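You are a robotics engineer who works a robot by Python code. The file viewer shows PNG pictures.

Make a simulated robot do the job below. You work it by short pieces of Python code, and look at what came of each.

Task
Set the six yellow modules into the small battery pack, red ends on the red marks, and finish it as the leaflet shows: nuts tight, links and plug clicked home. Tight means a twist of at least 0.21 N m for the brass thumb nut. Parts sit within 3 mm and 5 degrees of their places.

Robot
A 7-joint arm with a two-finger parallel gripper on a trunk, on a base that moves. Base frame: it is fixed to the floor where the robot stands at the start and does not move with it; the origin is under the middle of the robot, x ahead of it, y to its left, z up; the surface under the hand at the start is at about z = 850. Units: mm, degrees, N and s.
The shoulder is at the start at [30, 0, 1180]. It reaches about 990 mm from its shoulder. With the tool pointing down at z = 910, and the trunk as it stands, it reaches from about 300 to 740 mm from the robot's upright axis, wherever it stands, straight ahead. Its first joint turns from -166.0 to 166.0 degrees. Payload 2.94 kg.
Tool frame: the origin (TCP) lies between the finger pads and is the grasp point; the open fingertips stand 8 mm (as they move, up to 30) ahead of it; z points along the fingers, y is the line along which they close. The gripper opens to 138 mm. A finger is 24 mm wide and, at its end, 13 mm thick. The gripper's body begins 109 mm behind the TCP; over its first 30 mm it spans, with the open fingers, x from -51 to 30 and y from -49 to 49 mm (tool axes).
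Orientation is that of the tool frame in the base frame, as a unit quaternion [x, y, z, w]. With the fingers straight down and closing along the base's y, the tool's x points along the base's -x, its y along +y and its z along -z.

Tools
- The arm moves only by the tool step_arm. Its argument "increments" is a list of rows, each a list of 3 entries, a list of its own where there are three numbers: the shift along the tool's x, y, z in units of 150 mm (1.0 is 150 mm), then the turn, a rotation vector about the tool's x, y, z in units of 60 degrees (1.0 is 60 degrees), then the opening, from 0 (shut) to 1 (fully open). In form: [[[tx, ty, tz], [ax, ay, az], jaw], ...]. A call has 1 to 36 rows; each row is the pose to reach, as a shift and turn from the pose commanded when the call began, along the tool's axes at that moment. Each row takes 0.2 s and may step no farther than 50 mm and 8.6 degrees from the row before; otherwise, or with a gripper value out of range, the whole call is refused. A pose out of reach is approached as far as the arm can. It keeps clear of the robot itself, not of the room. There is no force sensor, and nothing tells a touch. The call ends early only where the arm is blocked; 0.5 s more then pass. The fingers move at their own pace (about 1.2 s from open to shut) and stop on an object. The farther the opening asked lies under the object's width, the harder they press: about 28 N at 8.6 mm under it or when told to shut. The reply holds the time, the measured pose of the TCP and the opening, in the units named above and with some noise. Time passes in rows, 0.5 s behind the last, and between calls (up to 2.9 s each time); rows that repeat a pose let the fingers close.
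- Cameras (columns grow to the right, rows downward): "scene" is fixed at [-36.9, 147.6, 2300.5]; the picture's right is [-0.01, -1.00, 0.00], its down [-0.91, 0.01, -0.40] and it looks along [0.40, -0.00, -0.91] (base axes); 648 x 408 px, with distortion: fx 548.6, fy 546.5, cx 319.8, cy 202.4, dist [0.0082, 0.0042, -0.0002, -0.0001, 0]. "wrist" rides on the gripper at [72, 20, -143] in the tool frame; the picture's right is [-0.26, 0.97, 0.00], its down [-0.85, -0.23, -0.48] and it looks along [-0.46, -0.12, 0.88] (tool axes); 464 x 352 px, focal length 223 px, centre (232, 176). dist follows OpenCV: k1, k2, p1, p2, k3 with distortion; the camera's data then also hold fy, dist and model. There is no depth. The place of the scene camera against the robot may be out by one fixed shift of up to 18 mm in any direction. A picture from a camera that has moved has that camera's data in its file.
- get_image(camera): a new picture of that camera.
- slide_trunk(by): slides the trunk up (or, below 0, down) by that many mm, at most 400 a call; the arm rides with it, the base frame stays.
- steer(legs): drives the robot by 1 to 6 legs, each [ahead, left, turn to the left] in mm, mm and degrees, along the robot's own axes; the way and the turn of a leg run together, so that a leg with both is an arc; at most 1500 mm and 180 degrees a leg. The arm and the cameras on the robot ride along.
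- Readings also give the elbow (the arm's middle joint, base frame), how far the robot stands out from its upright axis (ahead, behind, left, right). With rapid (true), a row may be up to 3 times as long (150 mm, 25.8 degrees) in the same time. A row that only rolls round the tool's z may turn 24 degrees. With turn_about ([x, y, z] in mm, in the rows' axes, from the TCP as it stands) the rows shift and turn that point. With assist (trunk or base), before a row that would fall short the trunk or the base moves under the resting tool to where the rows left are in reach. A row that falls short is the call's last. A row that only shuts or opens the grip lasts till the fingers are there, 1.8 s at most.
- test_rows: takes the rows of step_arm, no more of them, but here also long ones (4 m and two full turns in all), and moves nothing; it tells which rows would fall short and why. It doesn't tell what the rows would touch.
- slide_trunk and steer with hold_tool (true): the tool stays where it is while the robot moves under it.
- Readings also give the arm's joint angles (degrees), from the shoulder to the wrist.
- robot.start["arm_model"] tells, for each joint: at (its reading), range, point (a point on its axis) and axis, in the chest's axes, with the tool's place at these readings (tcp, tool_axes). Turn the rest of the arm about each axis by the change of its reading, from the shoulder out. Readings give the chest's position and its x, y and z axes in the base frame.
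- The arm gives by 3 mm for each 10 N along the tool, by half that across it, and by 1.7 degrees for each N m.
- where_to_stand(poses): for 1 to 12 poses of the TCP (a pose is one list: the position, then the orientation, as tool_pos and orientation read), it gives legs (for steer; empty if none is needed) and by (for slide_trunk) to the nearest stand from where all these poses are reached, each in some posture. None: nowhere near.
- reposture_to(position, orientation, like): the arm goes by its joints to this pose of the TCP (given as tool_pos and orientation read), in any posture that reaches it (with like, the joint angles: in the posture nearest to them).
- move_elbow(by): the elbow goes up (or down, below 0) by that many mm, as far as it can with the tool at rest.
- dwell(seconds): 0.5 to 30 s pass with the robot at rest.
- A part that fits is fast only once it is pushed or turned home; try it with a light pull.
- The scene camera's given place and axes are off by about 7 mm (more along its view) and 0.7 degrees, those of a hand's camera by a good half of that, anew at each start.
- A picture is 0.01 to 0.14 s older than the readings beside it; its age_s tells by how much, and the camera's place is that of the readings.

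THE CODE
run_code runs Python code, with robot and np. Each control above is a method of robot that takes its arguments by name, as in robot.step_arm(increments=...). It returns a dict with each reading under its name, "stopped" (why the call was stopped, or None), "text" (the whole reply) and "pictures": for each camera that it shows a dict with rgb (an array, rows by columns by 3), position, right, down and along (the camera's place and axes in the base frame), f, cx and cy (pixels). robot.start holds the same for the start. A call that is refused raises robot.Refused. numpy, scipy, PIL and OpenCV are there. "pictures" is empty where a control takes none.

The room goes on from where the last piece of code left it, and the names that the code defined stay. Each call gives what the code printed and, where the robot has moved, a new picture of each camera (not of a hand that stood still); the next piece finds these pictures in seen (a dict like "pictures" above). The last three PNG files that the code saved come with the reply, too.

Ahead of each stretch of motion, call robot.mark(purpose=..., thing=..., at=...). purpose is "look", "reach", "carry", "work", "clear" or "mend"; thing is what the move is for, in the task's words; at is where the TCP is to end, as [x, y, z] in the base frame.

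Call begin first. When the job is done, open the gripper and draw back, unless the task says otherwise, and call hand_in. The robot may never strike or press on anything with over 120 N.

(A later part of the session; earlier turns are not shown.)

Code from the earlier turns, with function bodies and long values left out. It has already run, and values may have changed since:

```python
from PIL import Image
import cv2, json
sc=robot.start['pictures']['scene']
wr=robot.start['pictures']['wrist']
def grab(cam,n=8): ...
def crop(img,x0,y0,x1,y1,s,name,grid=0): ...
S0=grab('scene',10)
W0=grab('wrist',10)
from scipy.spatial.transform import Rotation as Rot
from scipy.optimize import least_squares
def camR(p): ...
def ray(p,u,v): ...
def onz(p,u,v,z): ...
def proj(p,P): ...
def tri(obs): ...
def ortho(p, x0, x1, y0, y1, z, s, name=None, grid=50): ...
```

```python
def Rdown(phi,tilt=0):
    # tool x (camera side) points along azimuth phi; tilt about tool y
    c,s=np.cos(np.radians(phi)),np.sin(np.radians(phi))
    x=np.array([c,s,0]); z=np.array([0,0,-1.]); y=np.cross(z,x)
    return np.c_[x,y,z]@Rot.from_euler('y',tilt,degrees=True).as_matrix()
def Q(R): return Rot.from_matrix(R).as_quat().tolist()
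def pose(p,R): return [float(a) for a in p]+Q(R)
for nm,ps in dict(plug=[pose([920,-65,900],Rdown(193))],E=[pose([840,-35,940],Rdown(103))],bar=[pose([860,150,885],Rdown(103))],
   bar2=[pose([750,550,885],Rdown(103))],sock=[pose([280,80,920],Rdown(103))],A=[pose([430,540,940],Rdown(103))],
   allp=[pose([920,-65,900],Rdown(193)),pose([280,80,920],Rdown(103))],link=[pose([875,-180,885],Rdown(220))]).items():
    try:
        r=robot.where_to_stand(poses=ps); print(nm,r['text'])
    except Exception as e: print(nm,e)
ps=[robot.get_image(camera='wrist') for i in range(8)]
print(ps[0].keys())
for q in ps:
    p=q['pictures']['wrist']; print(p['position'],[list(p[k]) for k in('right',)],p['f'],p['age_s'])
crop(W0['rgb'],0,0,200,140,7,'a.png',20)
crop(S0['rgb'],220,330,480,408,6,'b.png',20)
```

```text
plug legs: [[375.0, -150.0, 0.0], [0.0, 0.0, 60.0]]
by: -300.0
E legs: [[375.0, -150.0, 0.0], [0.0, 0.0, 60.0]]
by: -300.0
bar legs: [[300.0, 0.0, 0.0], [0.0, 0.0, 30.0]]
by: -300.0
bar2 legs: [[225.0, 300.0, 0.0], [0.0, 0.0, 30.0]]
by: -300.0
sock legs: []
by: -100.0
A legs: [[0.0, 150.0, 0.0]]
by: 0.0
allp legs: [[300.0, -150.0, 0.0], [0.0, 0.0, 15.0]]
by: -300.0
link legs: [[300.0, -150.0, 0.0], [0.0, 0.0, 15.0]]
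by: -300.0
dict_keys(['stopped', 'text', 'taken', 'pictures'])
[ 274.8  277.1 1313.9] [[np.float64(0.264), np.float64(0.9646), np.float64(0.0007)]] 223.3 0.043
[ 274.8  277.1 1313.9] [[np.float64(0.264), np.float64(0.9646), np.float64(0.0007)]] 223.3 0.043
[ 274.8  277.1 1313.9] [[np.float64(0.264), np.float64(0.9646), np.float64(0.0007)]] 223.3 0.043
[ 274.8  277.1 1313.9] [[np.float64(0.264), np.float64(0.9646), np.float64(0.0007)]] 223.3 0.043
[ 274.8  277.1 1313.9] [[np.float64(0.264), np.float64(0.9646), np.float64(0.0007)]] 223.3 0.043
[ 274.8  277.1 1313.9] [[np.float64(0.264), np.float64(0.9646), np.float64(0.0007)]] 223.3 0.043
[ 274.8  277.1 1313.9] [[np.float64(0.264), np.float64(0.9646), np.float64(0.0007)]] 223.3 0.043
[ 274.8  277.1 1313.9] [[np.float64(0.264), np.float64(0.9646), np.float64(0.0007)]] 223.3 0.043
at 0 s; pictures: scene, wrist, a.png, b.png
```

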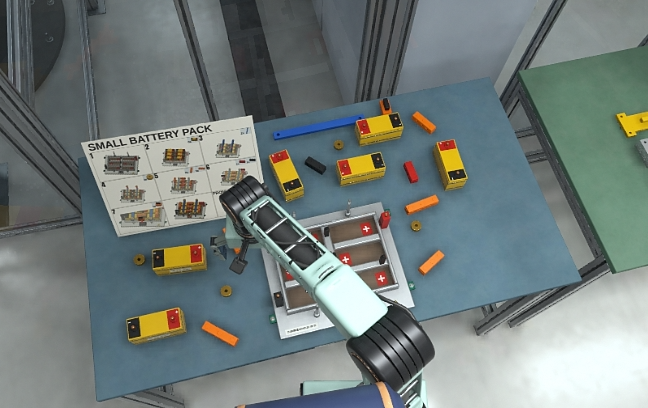

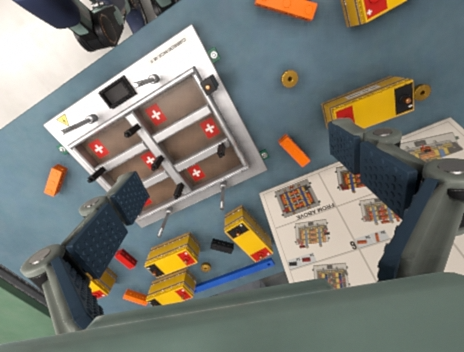

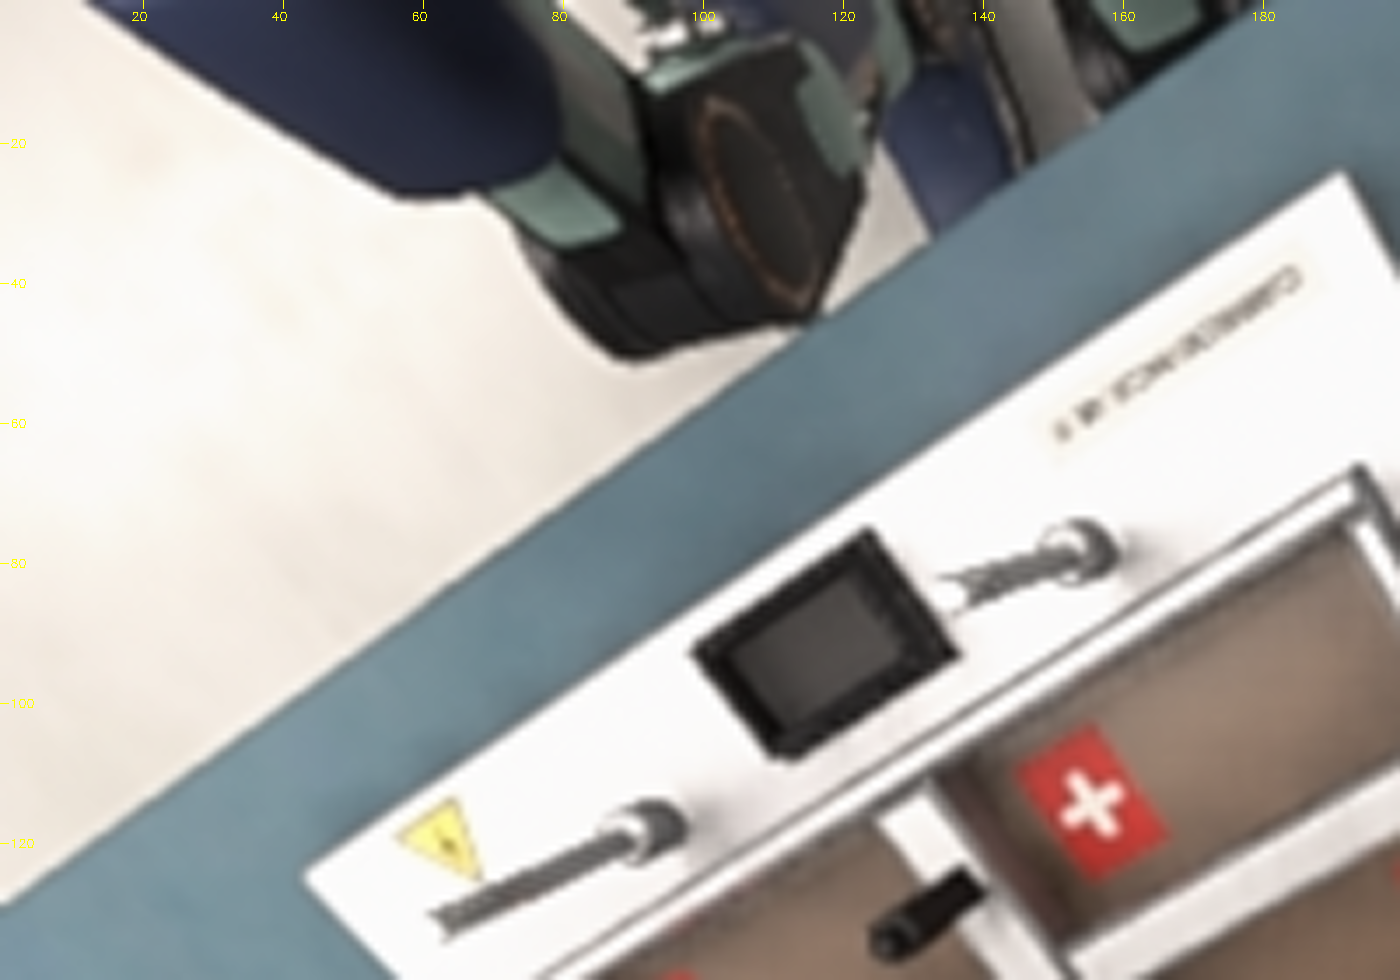

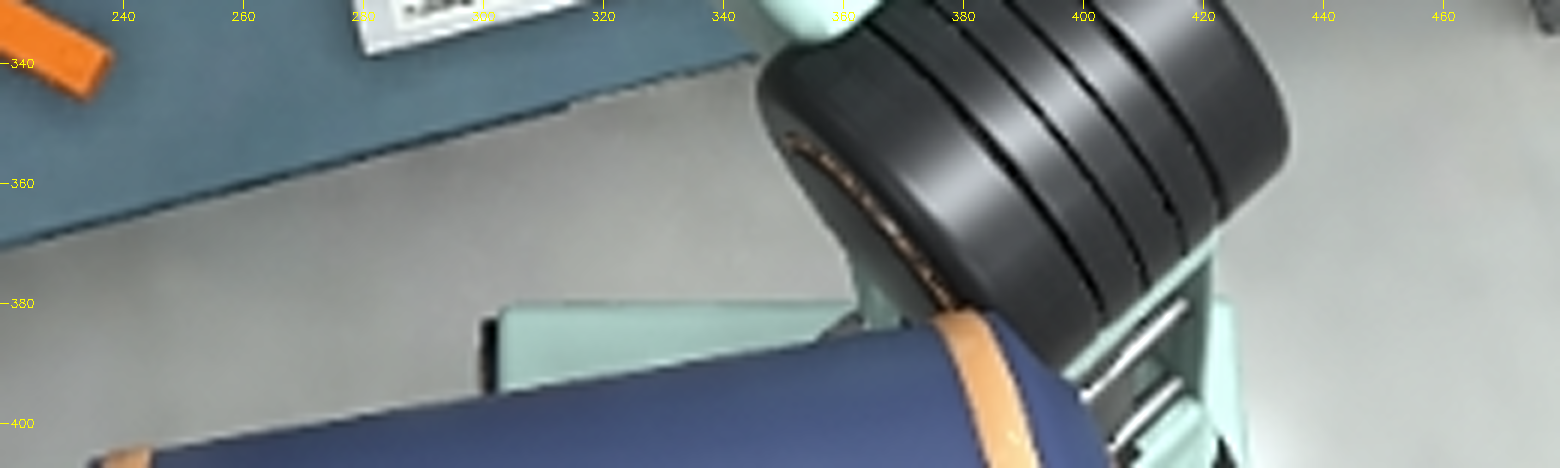

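```python
JW=138.0
def Rof(s):
    return Rot.from_rotvec(np.radians([s[4],s[5],0])).as_matrix()@Rdown(s[3])
class St: pass
G=St(); G.cmd=np.array([347.4,258.0,1170.3,180,0,0,138.]); G.last=robot.start; G.log=[]
def W(p,phi=None,jaw=None,lean=None,r=0,v=45):
    return dict(p=p,phi=phi,jaw=jaw,lean=lean,r=r,v=v)
def plan(wps,s0=None,acc=16,wmax=8.2,v0=10,vend=6):
    s=np.array(G.cmd if s0 is None else s0,float); P=[s.copy()]; rs=[0]; vs=[]
    for w in wps:
        s=s.copy()
        if w['p'] is not None: s[:3]=w['p']
        if w['phi'] is not None: s[3]=w['phi']
        if w['lean'] is not None: s[4:6]=w['lean']
        if w['jaw'] is not None: s[6]=w['jaw']
        P.append(s); rs.append(w['r']); vs.append(w['v'])
    k=46/wmax
    def dist(a,b): return max(np.linalg.norm((a-b)[:3]),k*np.linalg.norm((a-b)[3:6]),1e-6)
    L=[dist(P[i],P[i+1]) for i in range(len(P)-1)]
    pts=[];lim=[]
    n=len(L); a=[0]*(n+1); b=[0]*(n+1)
    for i in range(1,n):
        a[i]=min(rs[i]/L[i-1],0.5 if i>1 else 0.9); b[i]=min(rs[i]/L[i],0.5 if i<n-1 else 0.9)
    for i in range(n):
        for t in np.linspace(b[i],1-a[i+1],200): pts.append(P[i]+(P[i+1]-P[i])*t); lim.append(vs[i])
        if i<n-1 and rs[i+1]>0:
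            A=P[i+1]+(P[i]-P[i+1])*a[i+1]; C=P[i+1]+(P[i+2]-P[i+1])*b[i+1]
            for t in np.linspace(0,1,200): pts.append((1-t)**2*A+2*t*(1-t)*P[i+1]+t*t*C); lim.append(vs[i]*(1-t)+vs[i+1]*t)
    pts=np.array(pts); lim=np.array(lim,float)
    ds=np.array([dist(pts[i],pts[i+1]) for i in range(len(pts)-1)])
    v=lim.copy(); v[0]=min(v[0],v0); v[-1]=min(v[-1],vend)
    for i in range(1,len(v)): v[i]=min(v[i],np.sqrt(v[i-1]**2+2*acc*ds[i-1]))
    for i in range(len(v)-2,-1,-1): v[i]=min(v[i],np.sqrt(v[i+1]**2+2*acc*ds[i]))
    T=np.r_[0,np.cumsum(ds/((v[1:]+v[:-1])/2))]
    N=max(1,int(np.ceil(T[-1]-1e-3))); ts=np.linspace(0,T[-1],N+1)[1:]
    return np.array([[np.interp(t,T,pts[:,j]) for j in range(7)] for t in ts])
def torows(states,s0=None):
    s0=G.cmd if s0 is None else s0
    R0=Rof(s0); rows=[]; prev=np.zeros(3)
    for s in states:
        t=R0.T@(s[:3]-s0[:3]); rv=Rot.from_matrix(R0.T@Rof(s)).as_rotvec(); n=np.linalg.norm(rv)
        if n>1e-6:
            c=[rv/n*(n+2*np.pi*k) for k in(-1,0,1)]; rv=min(c,key=lambda q:np.linalg.norm(q-prev))
        prev=rv
        rows.append([[float(x) for x in t/150],[float(x) for x in np.degrees(rv)/60],float(np.clip(s[6]/JW,0,1))])
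    return rows
def meas(r=None):
    r=r or G.last
    R=Rot.from_quat(r['orientation']).as_matrix(); return np.array(r['tool_pos'],float),R
def report(r):
    p,R=meas(r); e=np.degrees(Rot.from_matrix(R@Rof(G.cmd).T).as_rotvec())
    print('t %.1f'%r['t'],'cmd',G.cmd,'| err',p-G.cmd[:3],'rot',e,'grip',r['grip_width'],'J',r['joint angles'],'chest',r['chest position'],'STOP: '+str(r['stopped']) if r['stopped'] else '')
def test(states,s0=None):
    r=robot.test_rows(increments=torows(states,s0)); print(len(states),'rows:',r['text']); return r
def run(states,quiet=False,**kw):
    states=np.array(states)
    assert len(states)<=36,len(states)
    r=robot.step_arm(increments=torows(states),**kw)
    G.prev=G.cmd.copy(); G.cmd=states[-1].copy(); G.last=r; G.log.append((G.cmd.copy(),{k:v for k,v in r.items() if k!='pictures'}))
    if not quiet or r['stopped']: report(r)
    if r['stopped']: print(r['text']); raise RuntimeError('stopped')
    return r
def go(wps,**kw): return run(plan(wps,**kw))
V={}
def view(name,n=6,scene=False):
    p=grab('wrist',n); p['tp'],p['tR']=meas(); p['grip']=G.last['grip_width']; p['cmd']=G.cmd.copy(); V[name]=p
    if scene: V['S'+name]=grab('scene',n)
    return p
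W0['tp'],W0['tR']=meas(robot.start); W0['grip']=138.1; W0['cmd']=G.cmd.copy(); V['w0']=W0; V['Sw0']=S0
print(onz(S0,176.5,255.5,930),onz(S0,152,323,930))
st=plan([W([385,450,1140],150,110)]); print(st); test(st)
```

```text
[417.87 519.9  930.  ] [241.63 563.01 930.  ]
[[ 350.34  273.04 1167.93  177.65    0.      0.    135.81]
 [ 355.76  300.66 1163.57  173.33    0.      0.    131.78]
 [ 363.23  338.83 1157.54  167.37    0.      0.    126.21]
 [ 370.93  378.14 1151.34  161.23    0.      0.    120.48]
 [ 378.01  414.33 1145.63  155.57    0.      0.    115.2 ]
 [ 382.74  438.46 1141.82  151.8     0.      0.    111.68]
 [ 385.    450.   1140.    150.      0.      0.    110.  ]]
7 rows: every row is in reach
at 0 s; pictures: scene, wrist
```

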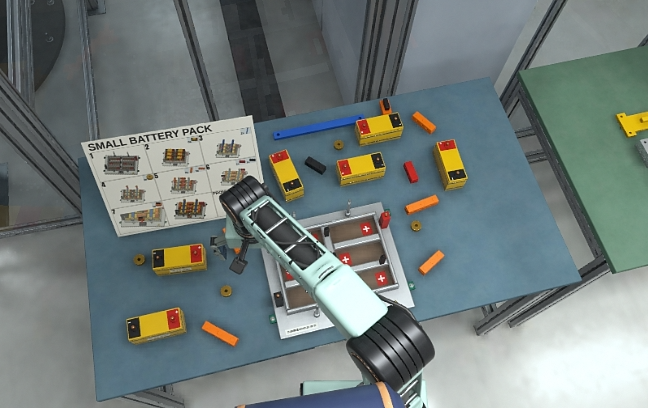

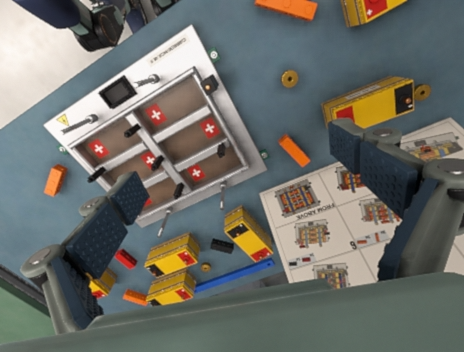

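```python
robot.mark(purpose='reach',thing='yellow module',at=[415,510,935])
r=go([W([390,450,1130],155,110)])
print(r['text'])
p=view('w1',8,True)
crop(p['rgb'],0,0,464,352,3.2,'a.png',20)
crop(V['Sw1']['rgb'],0,0,648,408,2.5,'b.png',50)
```

```text
t 2.3 cmd [ 390.  450. 1130.  155.    0.    0.  110.] | err [-1.1  0.3  0.1] rot [-0.09  0.14  0.04] grip 110.2 J [-50.1, 34.0, 1.8, 70.8, -1.0, 75.5, 77.0] chest [-0.2, 0.8, 1179.7] 
t: 2.3
tool_pos: [388.9, 450.3, 1130.1]
orientation: [0.216, 0.976, -0.001, -0.001]
grip_width: 110.2
joint angles: [-50.1, 34.0, 1.8, 70.8, -1.0, 75.5, 77.0]
elbow: [175.1, 178.3, 1459.7]
joints allow a turn about the tool's z of: [110.0, -270.0]
trunk travel left (down, up): [-400.0, 54.0]
robot x, y, heading: [2.9, 0.6, -0.1]
stands out: [443.0, 283.0, 524.0, 283.0]
chest position: [-0.2, 0.8, 1179.7]
chest axes: [[1.0, 0.0, 0.0], [0.0, 1.0, 0.0], [0.0, 0.0, 1.0]]
at 2 s; pictures: scene, wrist, a.png, b.png
```

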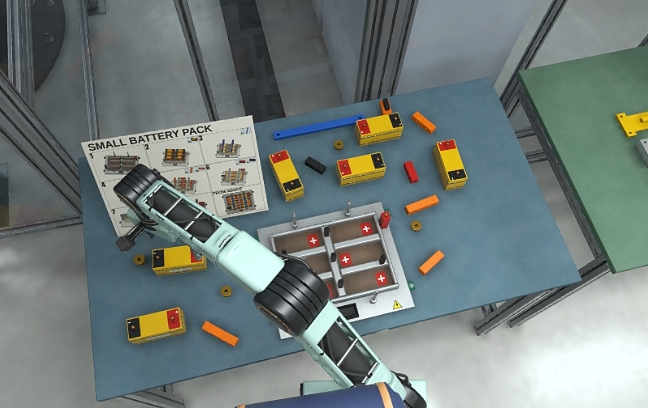

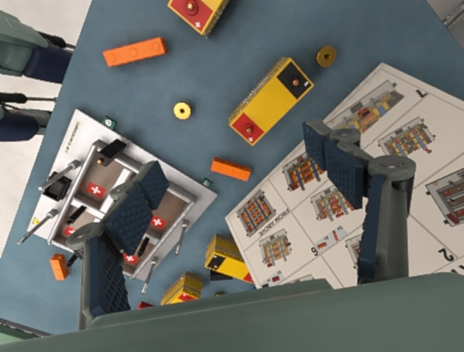

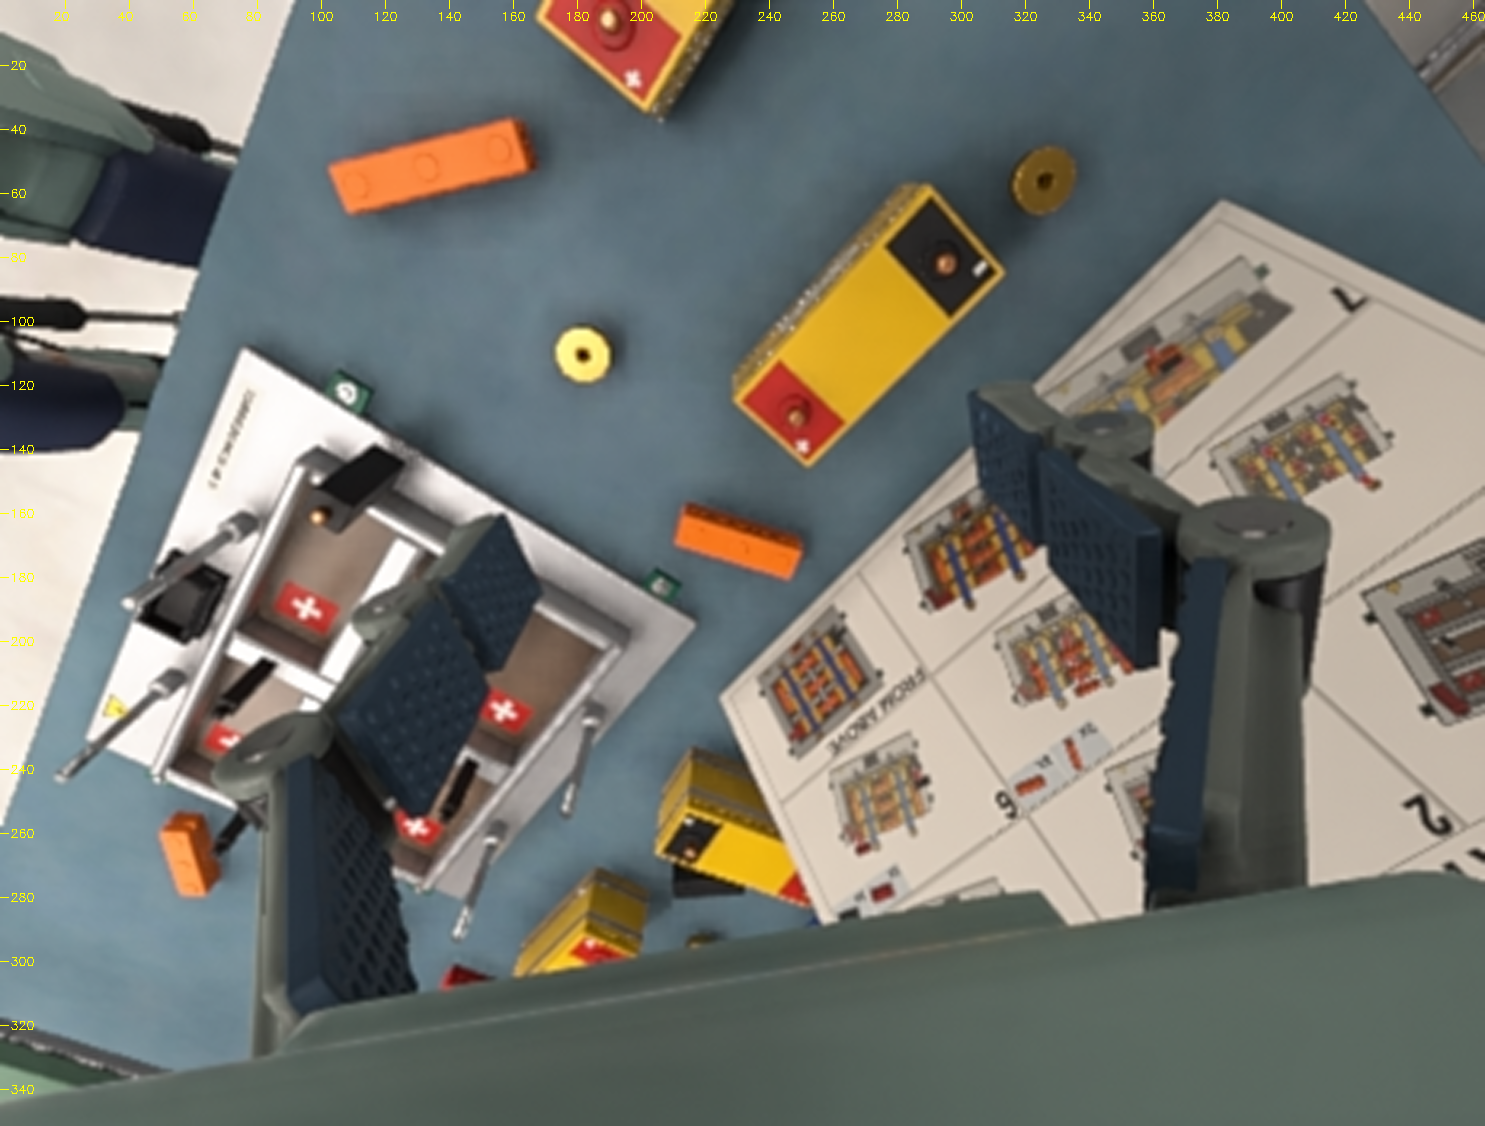

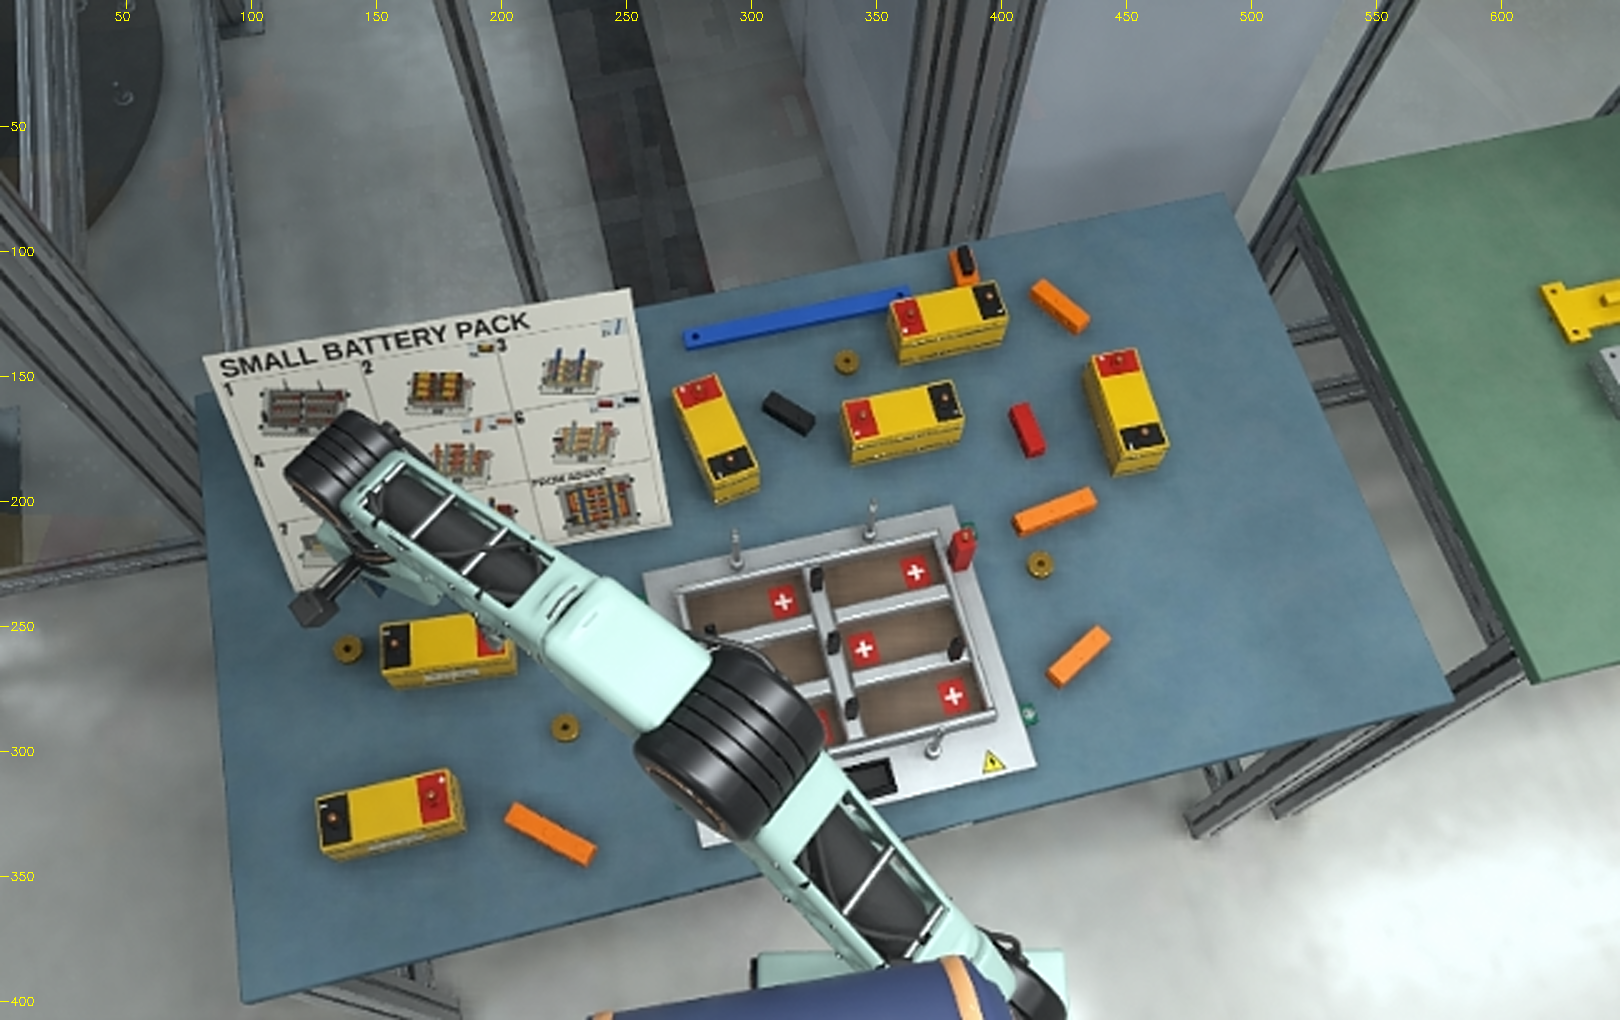

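```python
OBS={} # name -> {view:(u,v,sigma)}
def add(vw,d,sg=0.6):
    for k,uv in d.items(): OBS.setdefault(k,{})[vw]=(uv[0],uv[1],sg)
add('w0',dict(mNL=(155.5,113.8),mNR=(98.2,148.2),mML=(209.2,127.8),mFL=(195.8,172.2),mMR=(149.5,159.8),nut1=(289.2,78.2),nut2=(422.2,91.8),nut3=(205.8,266.5),
  cNL=(191.2,24.2),cNR=(43.3,124.7),cFL=(266.6,169.3),lBL=(450,117),lBR=(258.7,192.7),barL=(268.4,264),Am=(407.5,99.8),postB=(207.2,86.8)))
add('w1',dict(mNL=(95.4,189.5),mFL=(157.3,221.4),mFR=(130.1,257.9),nut1=(181.7,110.4),nut2=(326.1,56.1),cNL=(75.8,107.6),cFL=(217,194.2),cNR=(26.4,229.8),
  lBL=(381.4,61.7),lBR=(224.5,217.3),Am=(295.1,81.7),Ap=(248.6,129.5),postB=(98.9,160.8)))
add('S',dict(mFL=(312.7,239.9),mFR=(365.9,228.3),mMR=(345.1,259.1),mNR=(381.1,277.9),nut1=(225.5,290.3),nut2=(138.4,258.9),nut3=(338.3,143.7),cNL=(280.3,338.7),cNR=(414.3,306.3),
  cFL=(256.8,229),lBL=(118,236.5),lBR=(268.3,209.8),barL=(277.7,134),Am=(157.2,256.7),Ap=(194.7,251.7),postB=(277.6,295)),0.4)
V['S']=S0
CAL=dict(he=np.zeros(6),sc=np.zeros(6),df=0.,dc=np.zeros(2),dv={})
def corr(p,d,df=0,dc=(0,0)):
    R=camR(p); q=dict(p); q['position']=np.array(p['position'])+R@d[:3]; R2=R@Rot.from_rotvec(np.radians(d[3:6])).as_matrix()
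    q['right'],q['down'],q['along']=R2.T; q['f']=p['f']+df; q['cx']=p['cx']+dc[0]; q['cy']=p['cy']+dc[1]; return q
def cam(name,C=None):
    C=C or CAL; p=V[name]
    if name[0]=='S': return corr(p,C['sc'])
    q=corr(p,C['he'],C['df'],C['dc'])
    if name in C['dv']: q=corr(q,C['dv'][name])
    return q
PT={}
def BA(extra=None,show=True,sv=(0.25,0.04)):
    names=[k for k in OBS if len(OBS[k])>=2]
    vs=sorted({v for k in names for v in OBS[k] if v[0]!='S'})
    X0=np.array([PT[k] if k in PT else tri([(cam(v),o[0],o[1]) for v,o in OBS[k].items()])[0] for k in names])
    x0=np.r_[CAL['he'],CAL['sc'],CAL['df'],CAL['dc'],np.concatenate([CAL['dv'].get(v,np.zeros(6)) for v in vs]),X0.ravel()]
    allv=sorted({v for k in names for v in OBS[k]})
    idx={v:[i for i,k in enumerate(names) if v in OBS[k]] for v in allv}
    ob={v:np.array([OBS[names[i]][v] for i in idx[v]]) for v in allv}
    def un(x):
        C=dict(he=x[:6],sc=x[6:12],df=x[12],dc=x[13:15],dv={v:x[15+6*i:21+6*i] for i,v in enumerate(vs)}); return C,x[15+6*len(vs):].reshape(-1,3)
    def f(x,det=False):
        C,X=un(x); r=[C['he'][:3]/3,C['he'][3:]/0.35,C['sc'][:3]/12,C['sc'][3:]/0.6,[C['df']/0.5],C['dc']/0.4]
        for v in vs: r+= [C['dv'][v][:3]/sv[0],C['dv'][v][3:]/sv[1]]
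        D={}
        for v in allv:
            e=proj(cam(v,C),X[idx[v]])-ob[v][:,:2]; D[v]=e; w=e/ob[v][:,2:]; 
            w=w*np.sqrt(2*(np.sqrt(1+(w/2)**2)-1)*4/np.maximum(w*w,1e-12)) ; r.append(w.ravel())
        if extra: r.append(extra(dict(zip(names,X)),C))
        return D if det else np.concatenate(r)
    s=least_squares(f,x0,x_scale='jac'); C,X=un(s.x); CAL.update({k:C[k] for k in('he','sc','df','dc')}); CAL['dv'].update(C['dv']); PT.update(dict(zip(names,X)))
    sd=np.sqrt(np.diag(np.linalg.pinv(s.jac.T@s.jac)))
    if show:
        print('he',CAL['he'],'+-',sd[:6]);print('sc',CAL['sc'],'+-',sd[6:12],'df %.2f'%CAL['df'],CAL['dc'])
        D=f(s.x,True)
        for v in allv:
            e=np.linalg.norm(D[v],axis=1); print(v,'rms %.2f'%np.sqrt((e**2).mean()),[(names[idx[v][i]],round(e[i],1)) for i in np.where(e>1.0)[0]],CAL['dv'].get(v,''))
    return names
for k in BA(): print(k,PT[k])
```

```text
he [-1.54  1.43  1.08  0.02  0.08  0.17] +- [2.33 2.79 2.79 0.26 0.24 0.27]
sc [ 7.45  0.11 -4.48 -0.05  0.85  0.31] +- [7.64 7.94 7.87 0.32 0.28 0.27] df 0.04 [-0.03 -0.  ]
S rms 0.17 [] 
w0 rms 0.31 [] [ 0.02  0.06 -0.03 -0.01  0.01 -0.01]
w1 rms 0.27 [] [-0.04 -0.05  0.04  0.01 -0.01  0.01]
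mNL [335.98 100.62 858.33]
mNR [370.59 -49.96 858.29]
mFL [483.18 134.31 857.45]
mMR [424.87  46.12 860.13]
nut1 [340.91 369.35 863.09]
nut2 [432.5 611.2 862.6]
nut3 [796.23  52.76 850.63]
cNL [212.44 222.02 854.42]
cNR [ 293.71 -134.73  853.44]
cFL [520.34 292.29 852.86]
lBL [502.78 680.04 852.56]
lBR [580.23 261.23 850.94]
barL [829.48 237.04 855.76]
Am [418.04 543.29 923.74]
postB [307.97 226.29 935.05]
mFR [517.73 -16.26 856.16]
Ap [431.52 447.26 919.81]
at 2 s; pictures: none, as the robot has not moved
```

```python
st=plan([W([424.8,495.3,1060],105,88,r=50),W([424.8,495.3,985],98,80)]); test(st)
run(st)
p=view('w2',8,True)
crop(p['rgb'],0,0,464,352,3.2,'a.png',20)
crop(V['Sw2']['rgb'],80,130,430,380,4,'b.png',20)
```

```text
10 rows: every row is in reach
t 5.2 cmd [424.8 495.3 985.   98.    0.    0.   80. ] | err [ 0.2  0.9 -1.1] rot [0.06 0.25 0.19] grip 80.1 J [-56.1, 51.9, -9.0, 63.8, 7.9, 65.0, 129.0] chest [-0.2, 0.8, 1179.7]
at 5 s; pictures: scene, wrist, a.png, b.png
```

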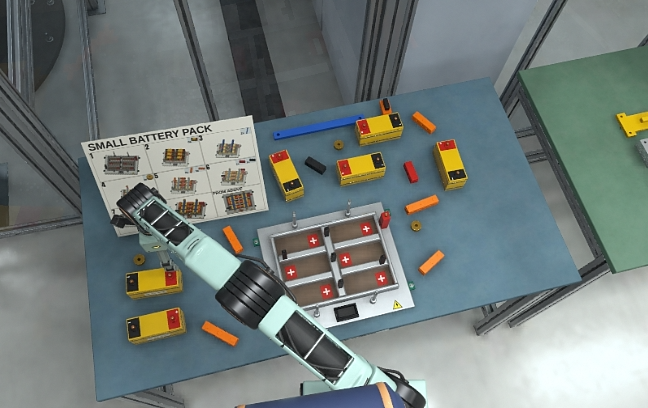

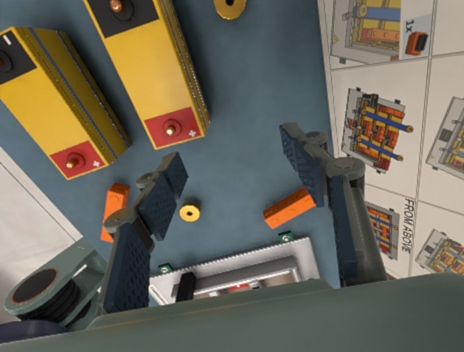

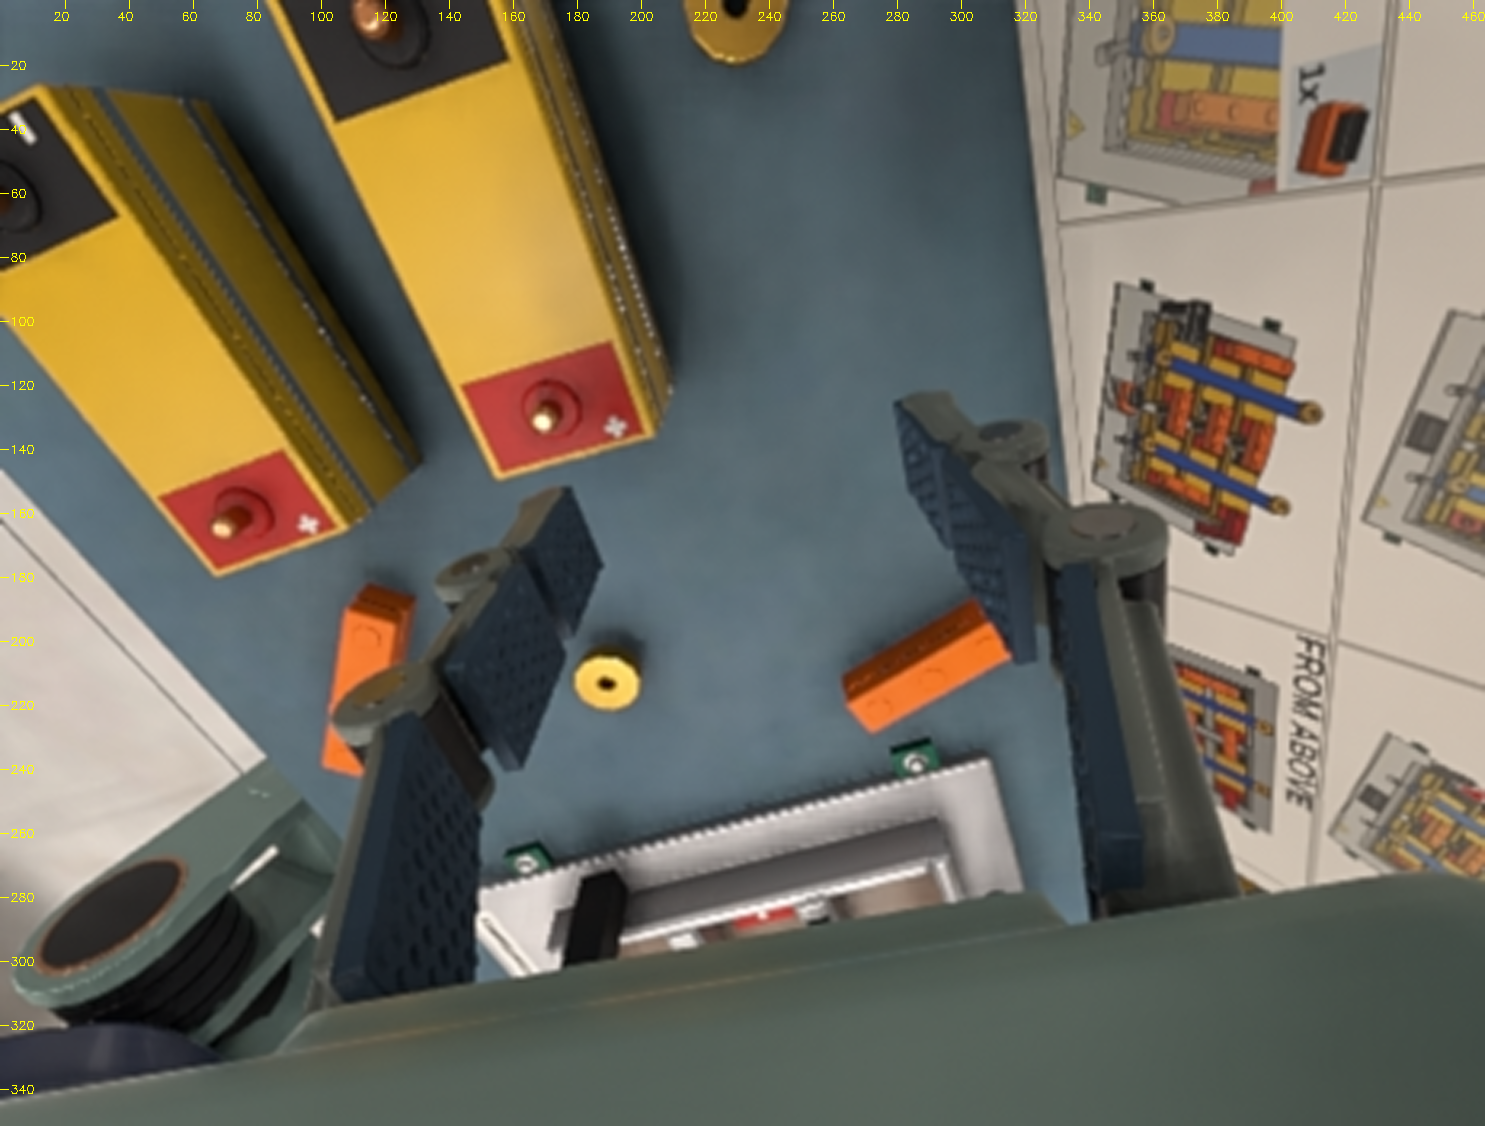

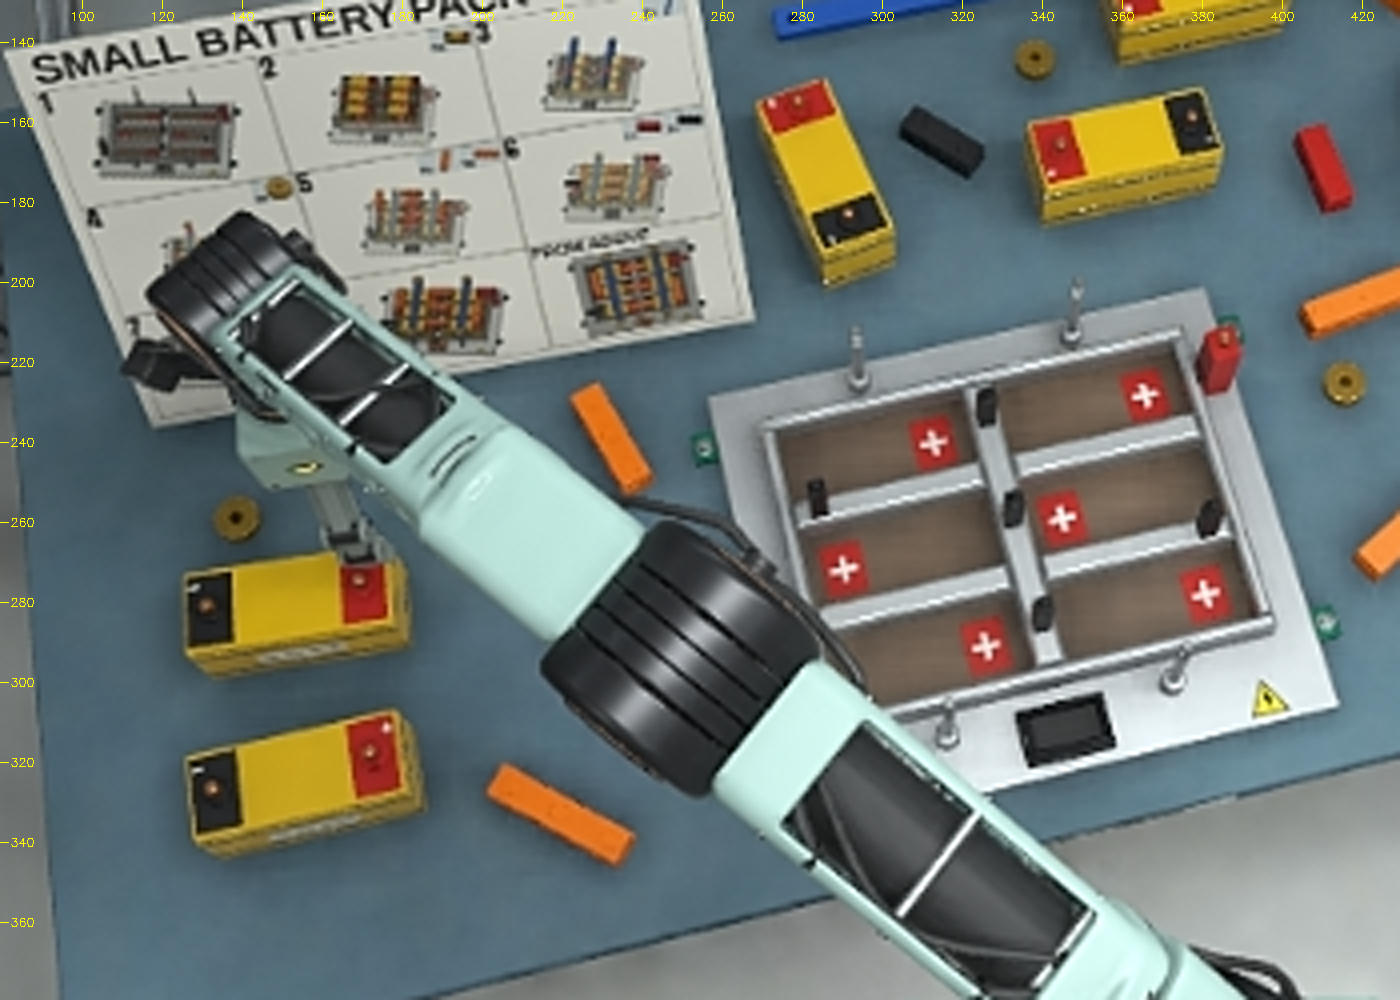

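```python
d=np.abs(V['Sw2']['rgb']-V['Sw1']['rgb']).max(2); crop(np.dstack([d*3]*3),0,0,648,408,1.5,'c.png')
add('w2',dict(nut1=(189.2,213.1),cFL=(308.5,236.4),A2p=(169.2,130.8),A2m=(115.5,4.5),Bp=(70.3,163.8),gFL=(286,237.8),gNL=(163.9,269.6),lBR=(386,283)))
del OBS['lBR']['w2']
add('S',dict(A2p=(169.2,274.4),A2m=(131,281),Bp=(171.8,317.5),gFL=(255.2,241.6),gNL=(272.2,318.6)),0.4)
add('w1',dict(Bp=(189.6,5.6),gFL=(206.3,182.4),gNL=(107.9,122.1)))
add('w0',dict(gFL=(264,154.6),gNL=(213,53.8)))
for k in BA(): print(k,PT[k])
ortho(cam('w2'),200,420,450,660,915,5,'a.png',20)
ortho(cam('w1'),360,500,410,590,915,5,'b.png',20)
```

```text
he [ 1.41  7.7   3.81 -0.09  0.1   0.29] +- [1.54 2.   2.67 0.23 0.21 0.22]
sc [ 0.63 -1.77  6.32  0.15  1.03  0.33] +- [7.1  7.68 6.24 0.3  0.27 0.23] df -0.13 [ 0.03 -0.06]
S rms 0.47 [('A2p', np.float64(1.7))] 
w0 rms 0.34 [] [ 0.01  0.1  -0.03 -0.02  0.01 -0.02]
w1 rms 0.31 [] [ 0.02 -0.07 -0.03  0.02  0.    0.02]
w2 rms 0.47 [] [-0.03  0.02  0.09  0.   -0.01  0.01]
mNL [343.31 103.93 865.07]
mNR [377.7  -45.98 863.48]
mFL [488.92 136.61 864.18]
mMR [431.58  49.2  865.55]
nut1 [348.58 369.13 870.03]
nut2 [438.95 607.35 870.53]
nut3 [800.24  55.07 856.48]
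cNL [221.38 223.75 860.26]
cNR [ 301.31 -129.75  858.91]
cFL [524.93 292.83 861.74]
lBL [508.4  675.18 860.62]
lBR [584.88 262.   858.36]
barL [833.08 237.78 861.96]
Am [424.49 540.52 930.7 ]
postB [315.62 228.   940.54]
mFR [523.15 -12.71 862.69]
Ap [437.24 445.99 928.09]
A2p [373.12 508.55 933.52]
A2m [359.15 602.15 933.67]
Bp [265.53 488.15 929.15]
gFL [488.13 295.41 862.23]
gNL [273.79 245.54 860.61]
at 5 s; pictures: c.png, a.png, b.png
```

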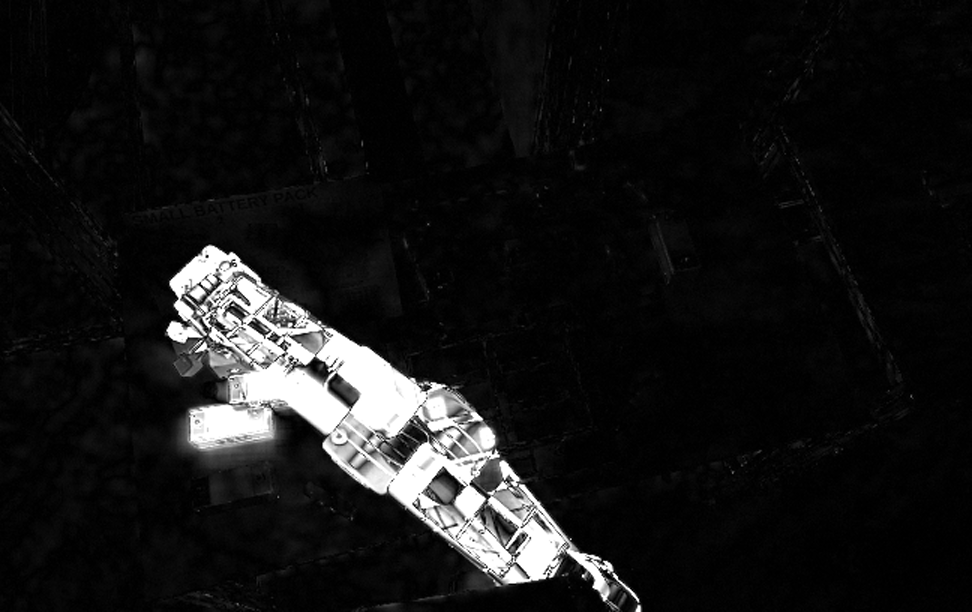

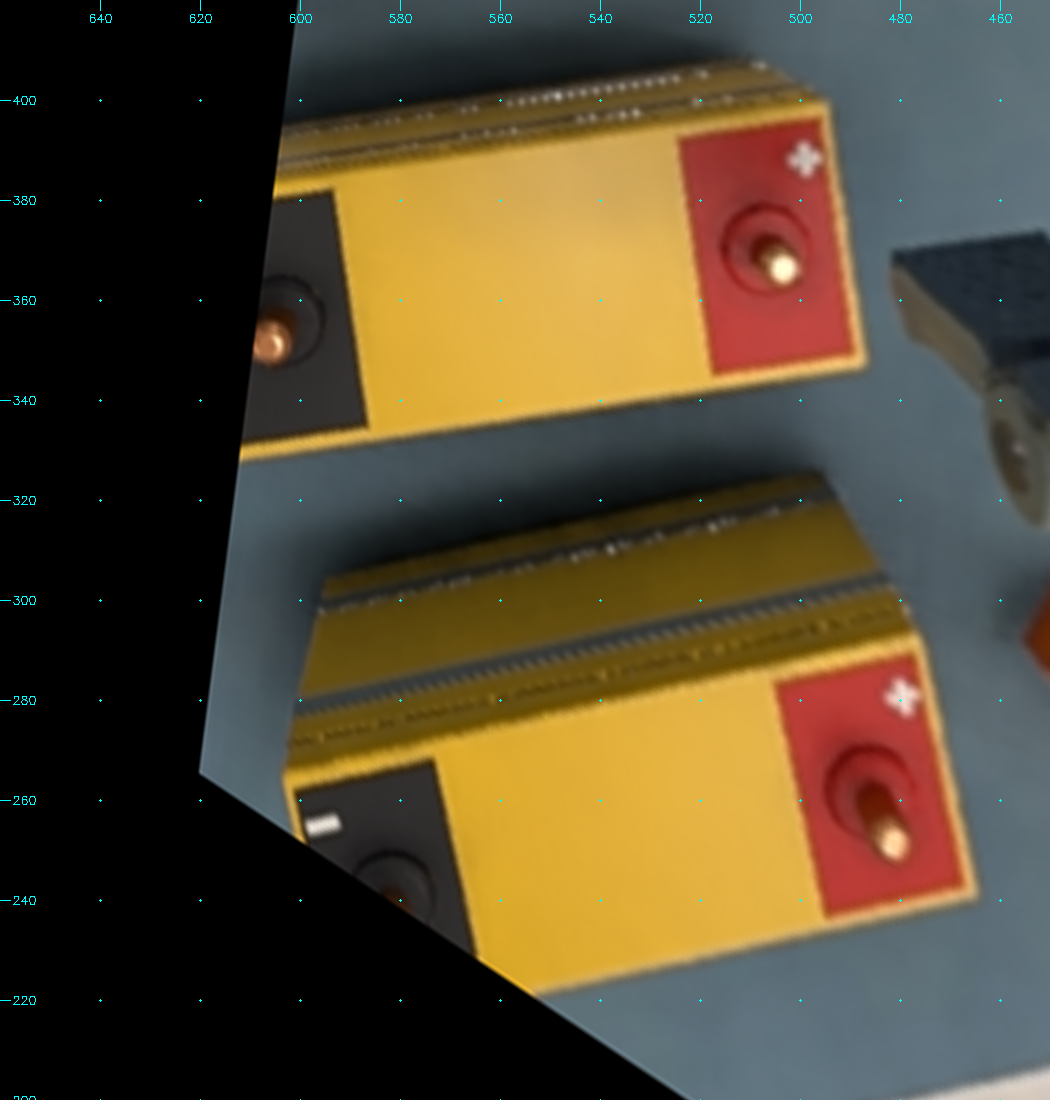

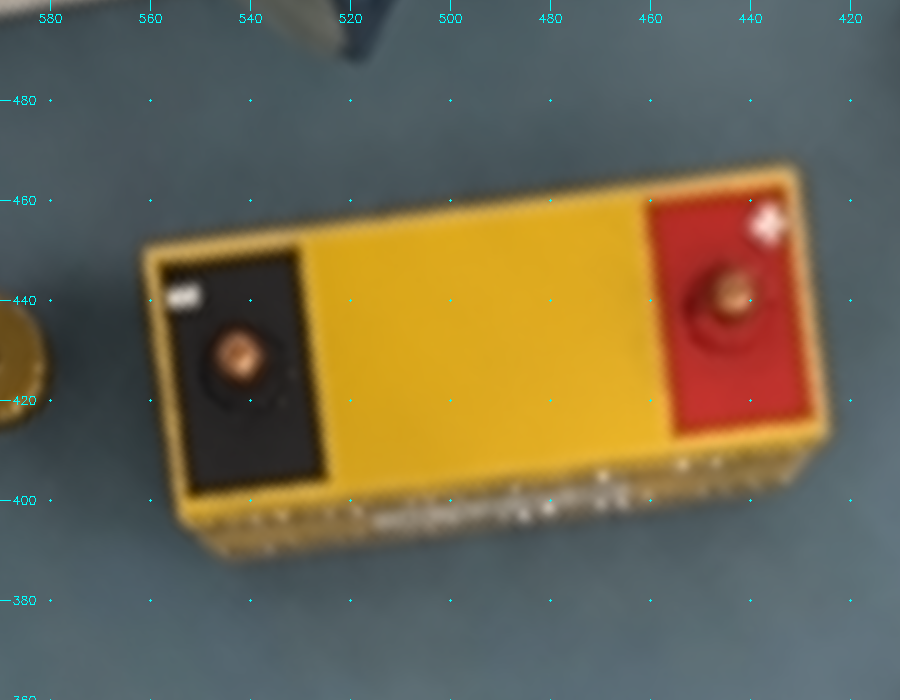

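```python
def tiles(items,name,s=12,h=18,cols=3):
    out=[]
    for vw,u,v in items:
        img=V[vw]['rgb'] if isinstance(vw,str) else vw
        x0=int(round(u))-h; y0=int(round(v))-h
        pad=cv2.copyMakeBorder(np.asarray(img).astype('float32'),100,100,100,100,cv2.BORDER_CONSTANT)
        a=pad[y0+100:y0+100+2*h,x0+100:x0+100+2*h]
        a=(a-a.min())/(a.max()-a.min()+1e-6); a=(a**0.75*255)
        a=np.ascontiguousarray(np.clip(cv2.resize(a,None,fx=s,fy=s,interpolation=cv2.INTER_CUBIC),0,255).astype('uint8'))
        for x in range((x0//5+1)*5,x0+2*h,5):
            X=int((x-x0+.5)*s); cv2.line(a,(X,0),(X,8),(255,255,0),1); cv2.putText(a,str(x),(X-12,20),0,.38,(255,255,0),1)
            for y in range((y0//5+1)*5,y0+2*h,5): cv2.circle(a,(X,int((y-y0+.5)*s)),1,(255,255,0),-1)
        for y in range((y0//5+1)*5,y0+2*h,5):
            Y=int((y-y0+.5)*s); cv2.line(a,(0,Y),(8,Y),(255,255,0),1); cv2.putText(a,str(y),(10,Y+4),0,.38,(255,255,0),1)
        a[:2]=255;a[:,:2]=255; out.append(a)
    while len(out)%cols: out.append(out[0]*0)
    Image.fromarray(np.vstack([np.hstack(out[i:i+cols]) for i in range(0,len(out),cols)])).save(name)
tiles([('w0',138,184),('w1',160,173),('w2',178,164),('w0',336,138),('w1',311,137),('w2',288,136)],'a.png',s=10,h=24)
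```

```text
at 5 s; pictures: a.png
```

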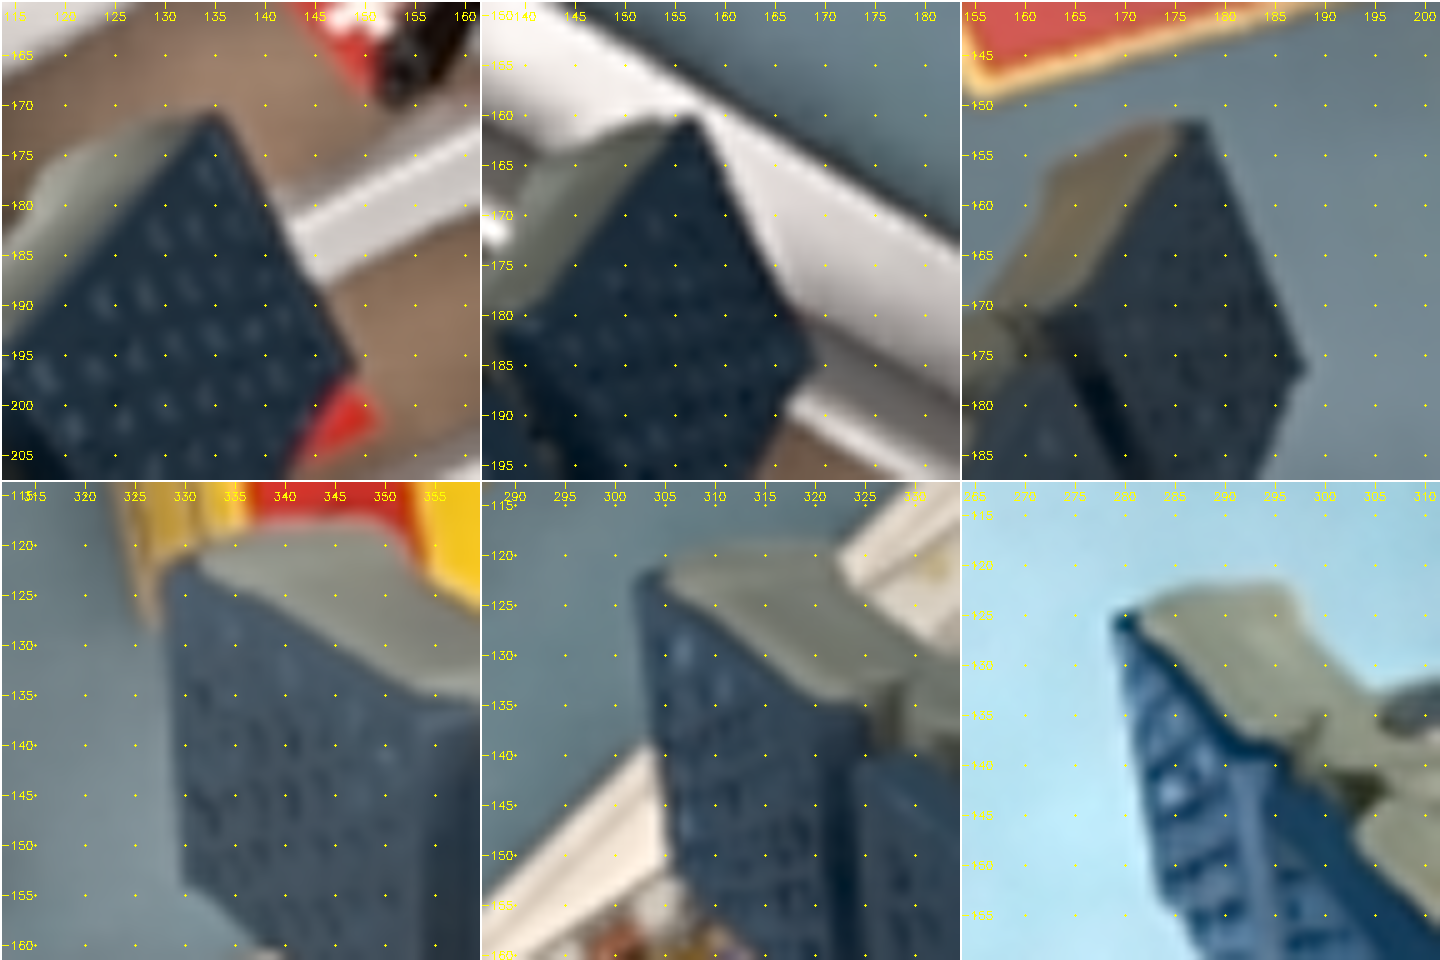

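```python
FING={'w0':[(135.7,170.3),(149.3,197),(327.5,122.5),(329.7,153)],'w1':[(157.3,160),(169,185),(301.8,122.2),(305,150.5)],'w2':[(177.8,151.5),(188.2,176.3),(278.6,125),(283.3,153.2)]}
# nominal camera in the tool frame
for k in('w0','w1','w2'):
    p=V[k]; print(k,p['tR'].T@(p['position']-p['tp']),Rot.from_matrix(p['tR'].T@camR(p)).as_rotvec()*57.296)
Rtc=Rot.from_matrix(np.array([V[k]['tR'].T@camR(V[k]) for k in('w0','w1','w2')])).mean().as_matrix()
ptc=np.mean([V[k]['tR'].T@(V[k]['position']-V[k]['tp']) for k in('w0','w1','w2')],0)
NOM=dict(position=ptc,right=Rtc[:,0],down=Rtc[:,1],along=Rtc[:,2],f=223.3,cx=232.,cy=176.)
def toolcam(C=None):
    C=C or CAL; return corr(NOM,C['he'],C['df'],C['dc'])
def fitf(x):
    c=corr(NOM,np.r_[x[:3],x[3:6]]); r=[x[:3]/10,x[3:6]/0.3]
    for i,k in enumerate(FING):
        w=V[k]['grip']/2+x[9]; z=x[6+i]; hw=x[10]
        r.append((proj(c,[[hw,-w,z],[-hw,-w,z],[hw,w,z],[-hw,w,z]])-np.array(FING[k])).ravel()/0.4)
    r.append([(x[6]-8)/0.5,x[9]/0.5,(x[10]-12)/1]); return np.concatenate(r)
s=least_squares(fitf,np.r_[np.zeros(6),8,15,22,0,12]); print(s.x,np.sqrt(np.diag(np.linalg.inv(s.jac.T@s.jac)))); print(s.fun*0.4)
```

```text
w0 [  72.7   18.7 -143.5] [-19.87 -25.97 102.89]
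w1 [  70.59   19.08 -144.34] [-19.83 -26.06 102.75]
w2 [  72.08   20.45 -144.26] [-20.05 -26.07 102.87]
[ 0.53  2.77  8.23 -0.06  0.18  0.01  7.99 19.71 26.8   0.3  11.56] [0.94 0.86 1.05 0.28 0.28 0.09 0.5  0.68 0.77 0.36 0.12]
[ 0.02  0.11  0.33 -0.08  0.25  0.02 -0.25  0.74 -0.2  -0.59  0.1  -0.88  0.02  0.06  0.33 -0.14  0.35 -0.31 -0.37  0.22  0.04  1.08 -0.03  0.09 -0.13  0.01
  0.04  0.15  0.15 -0.38 -0.01  0.24 -0.17]
at 5 s; pictures: none, as the robot has not moved
```

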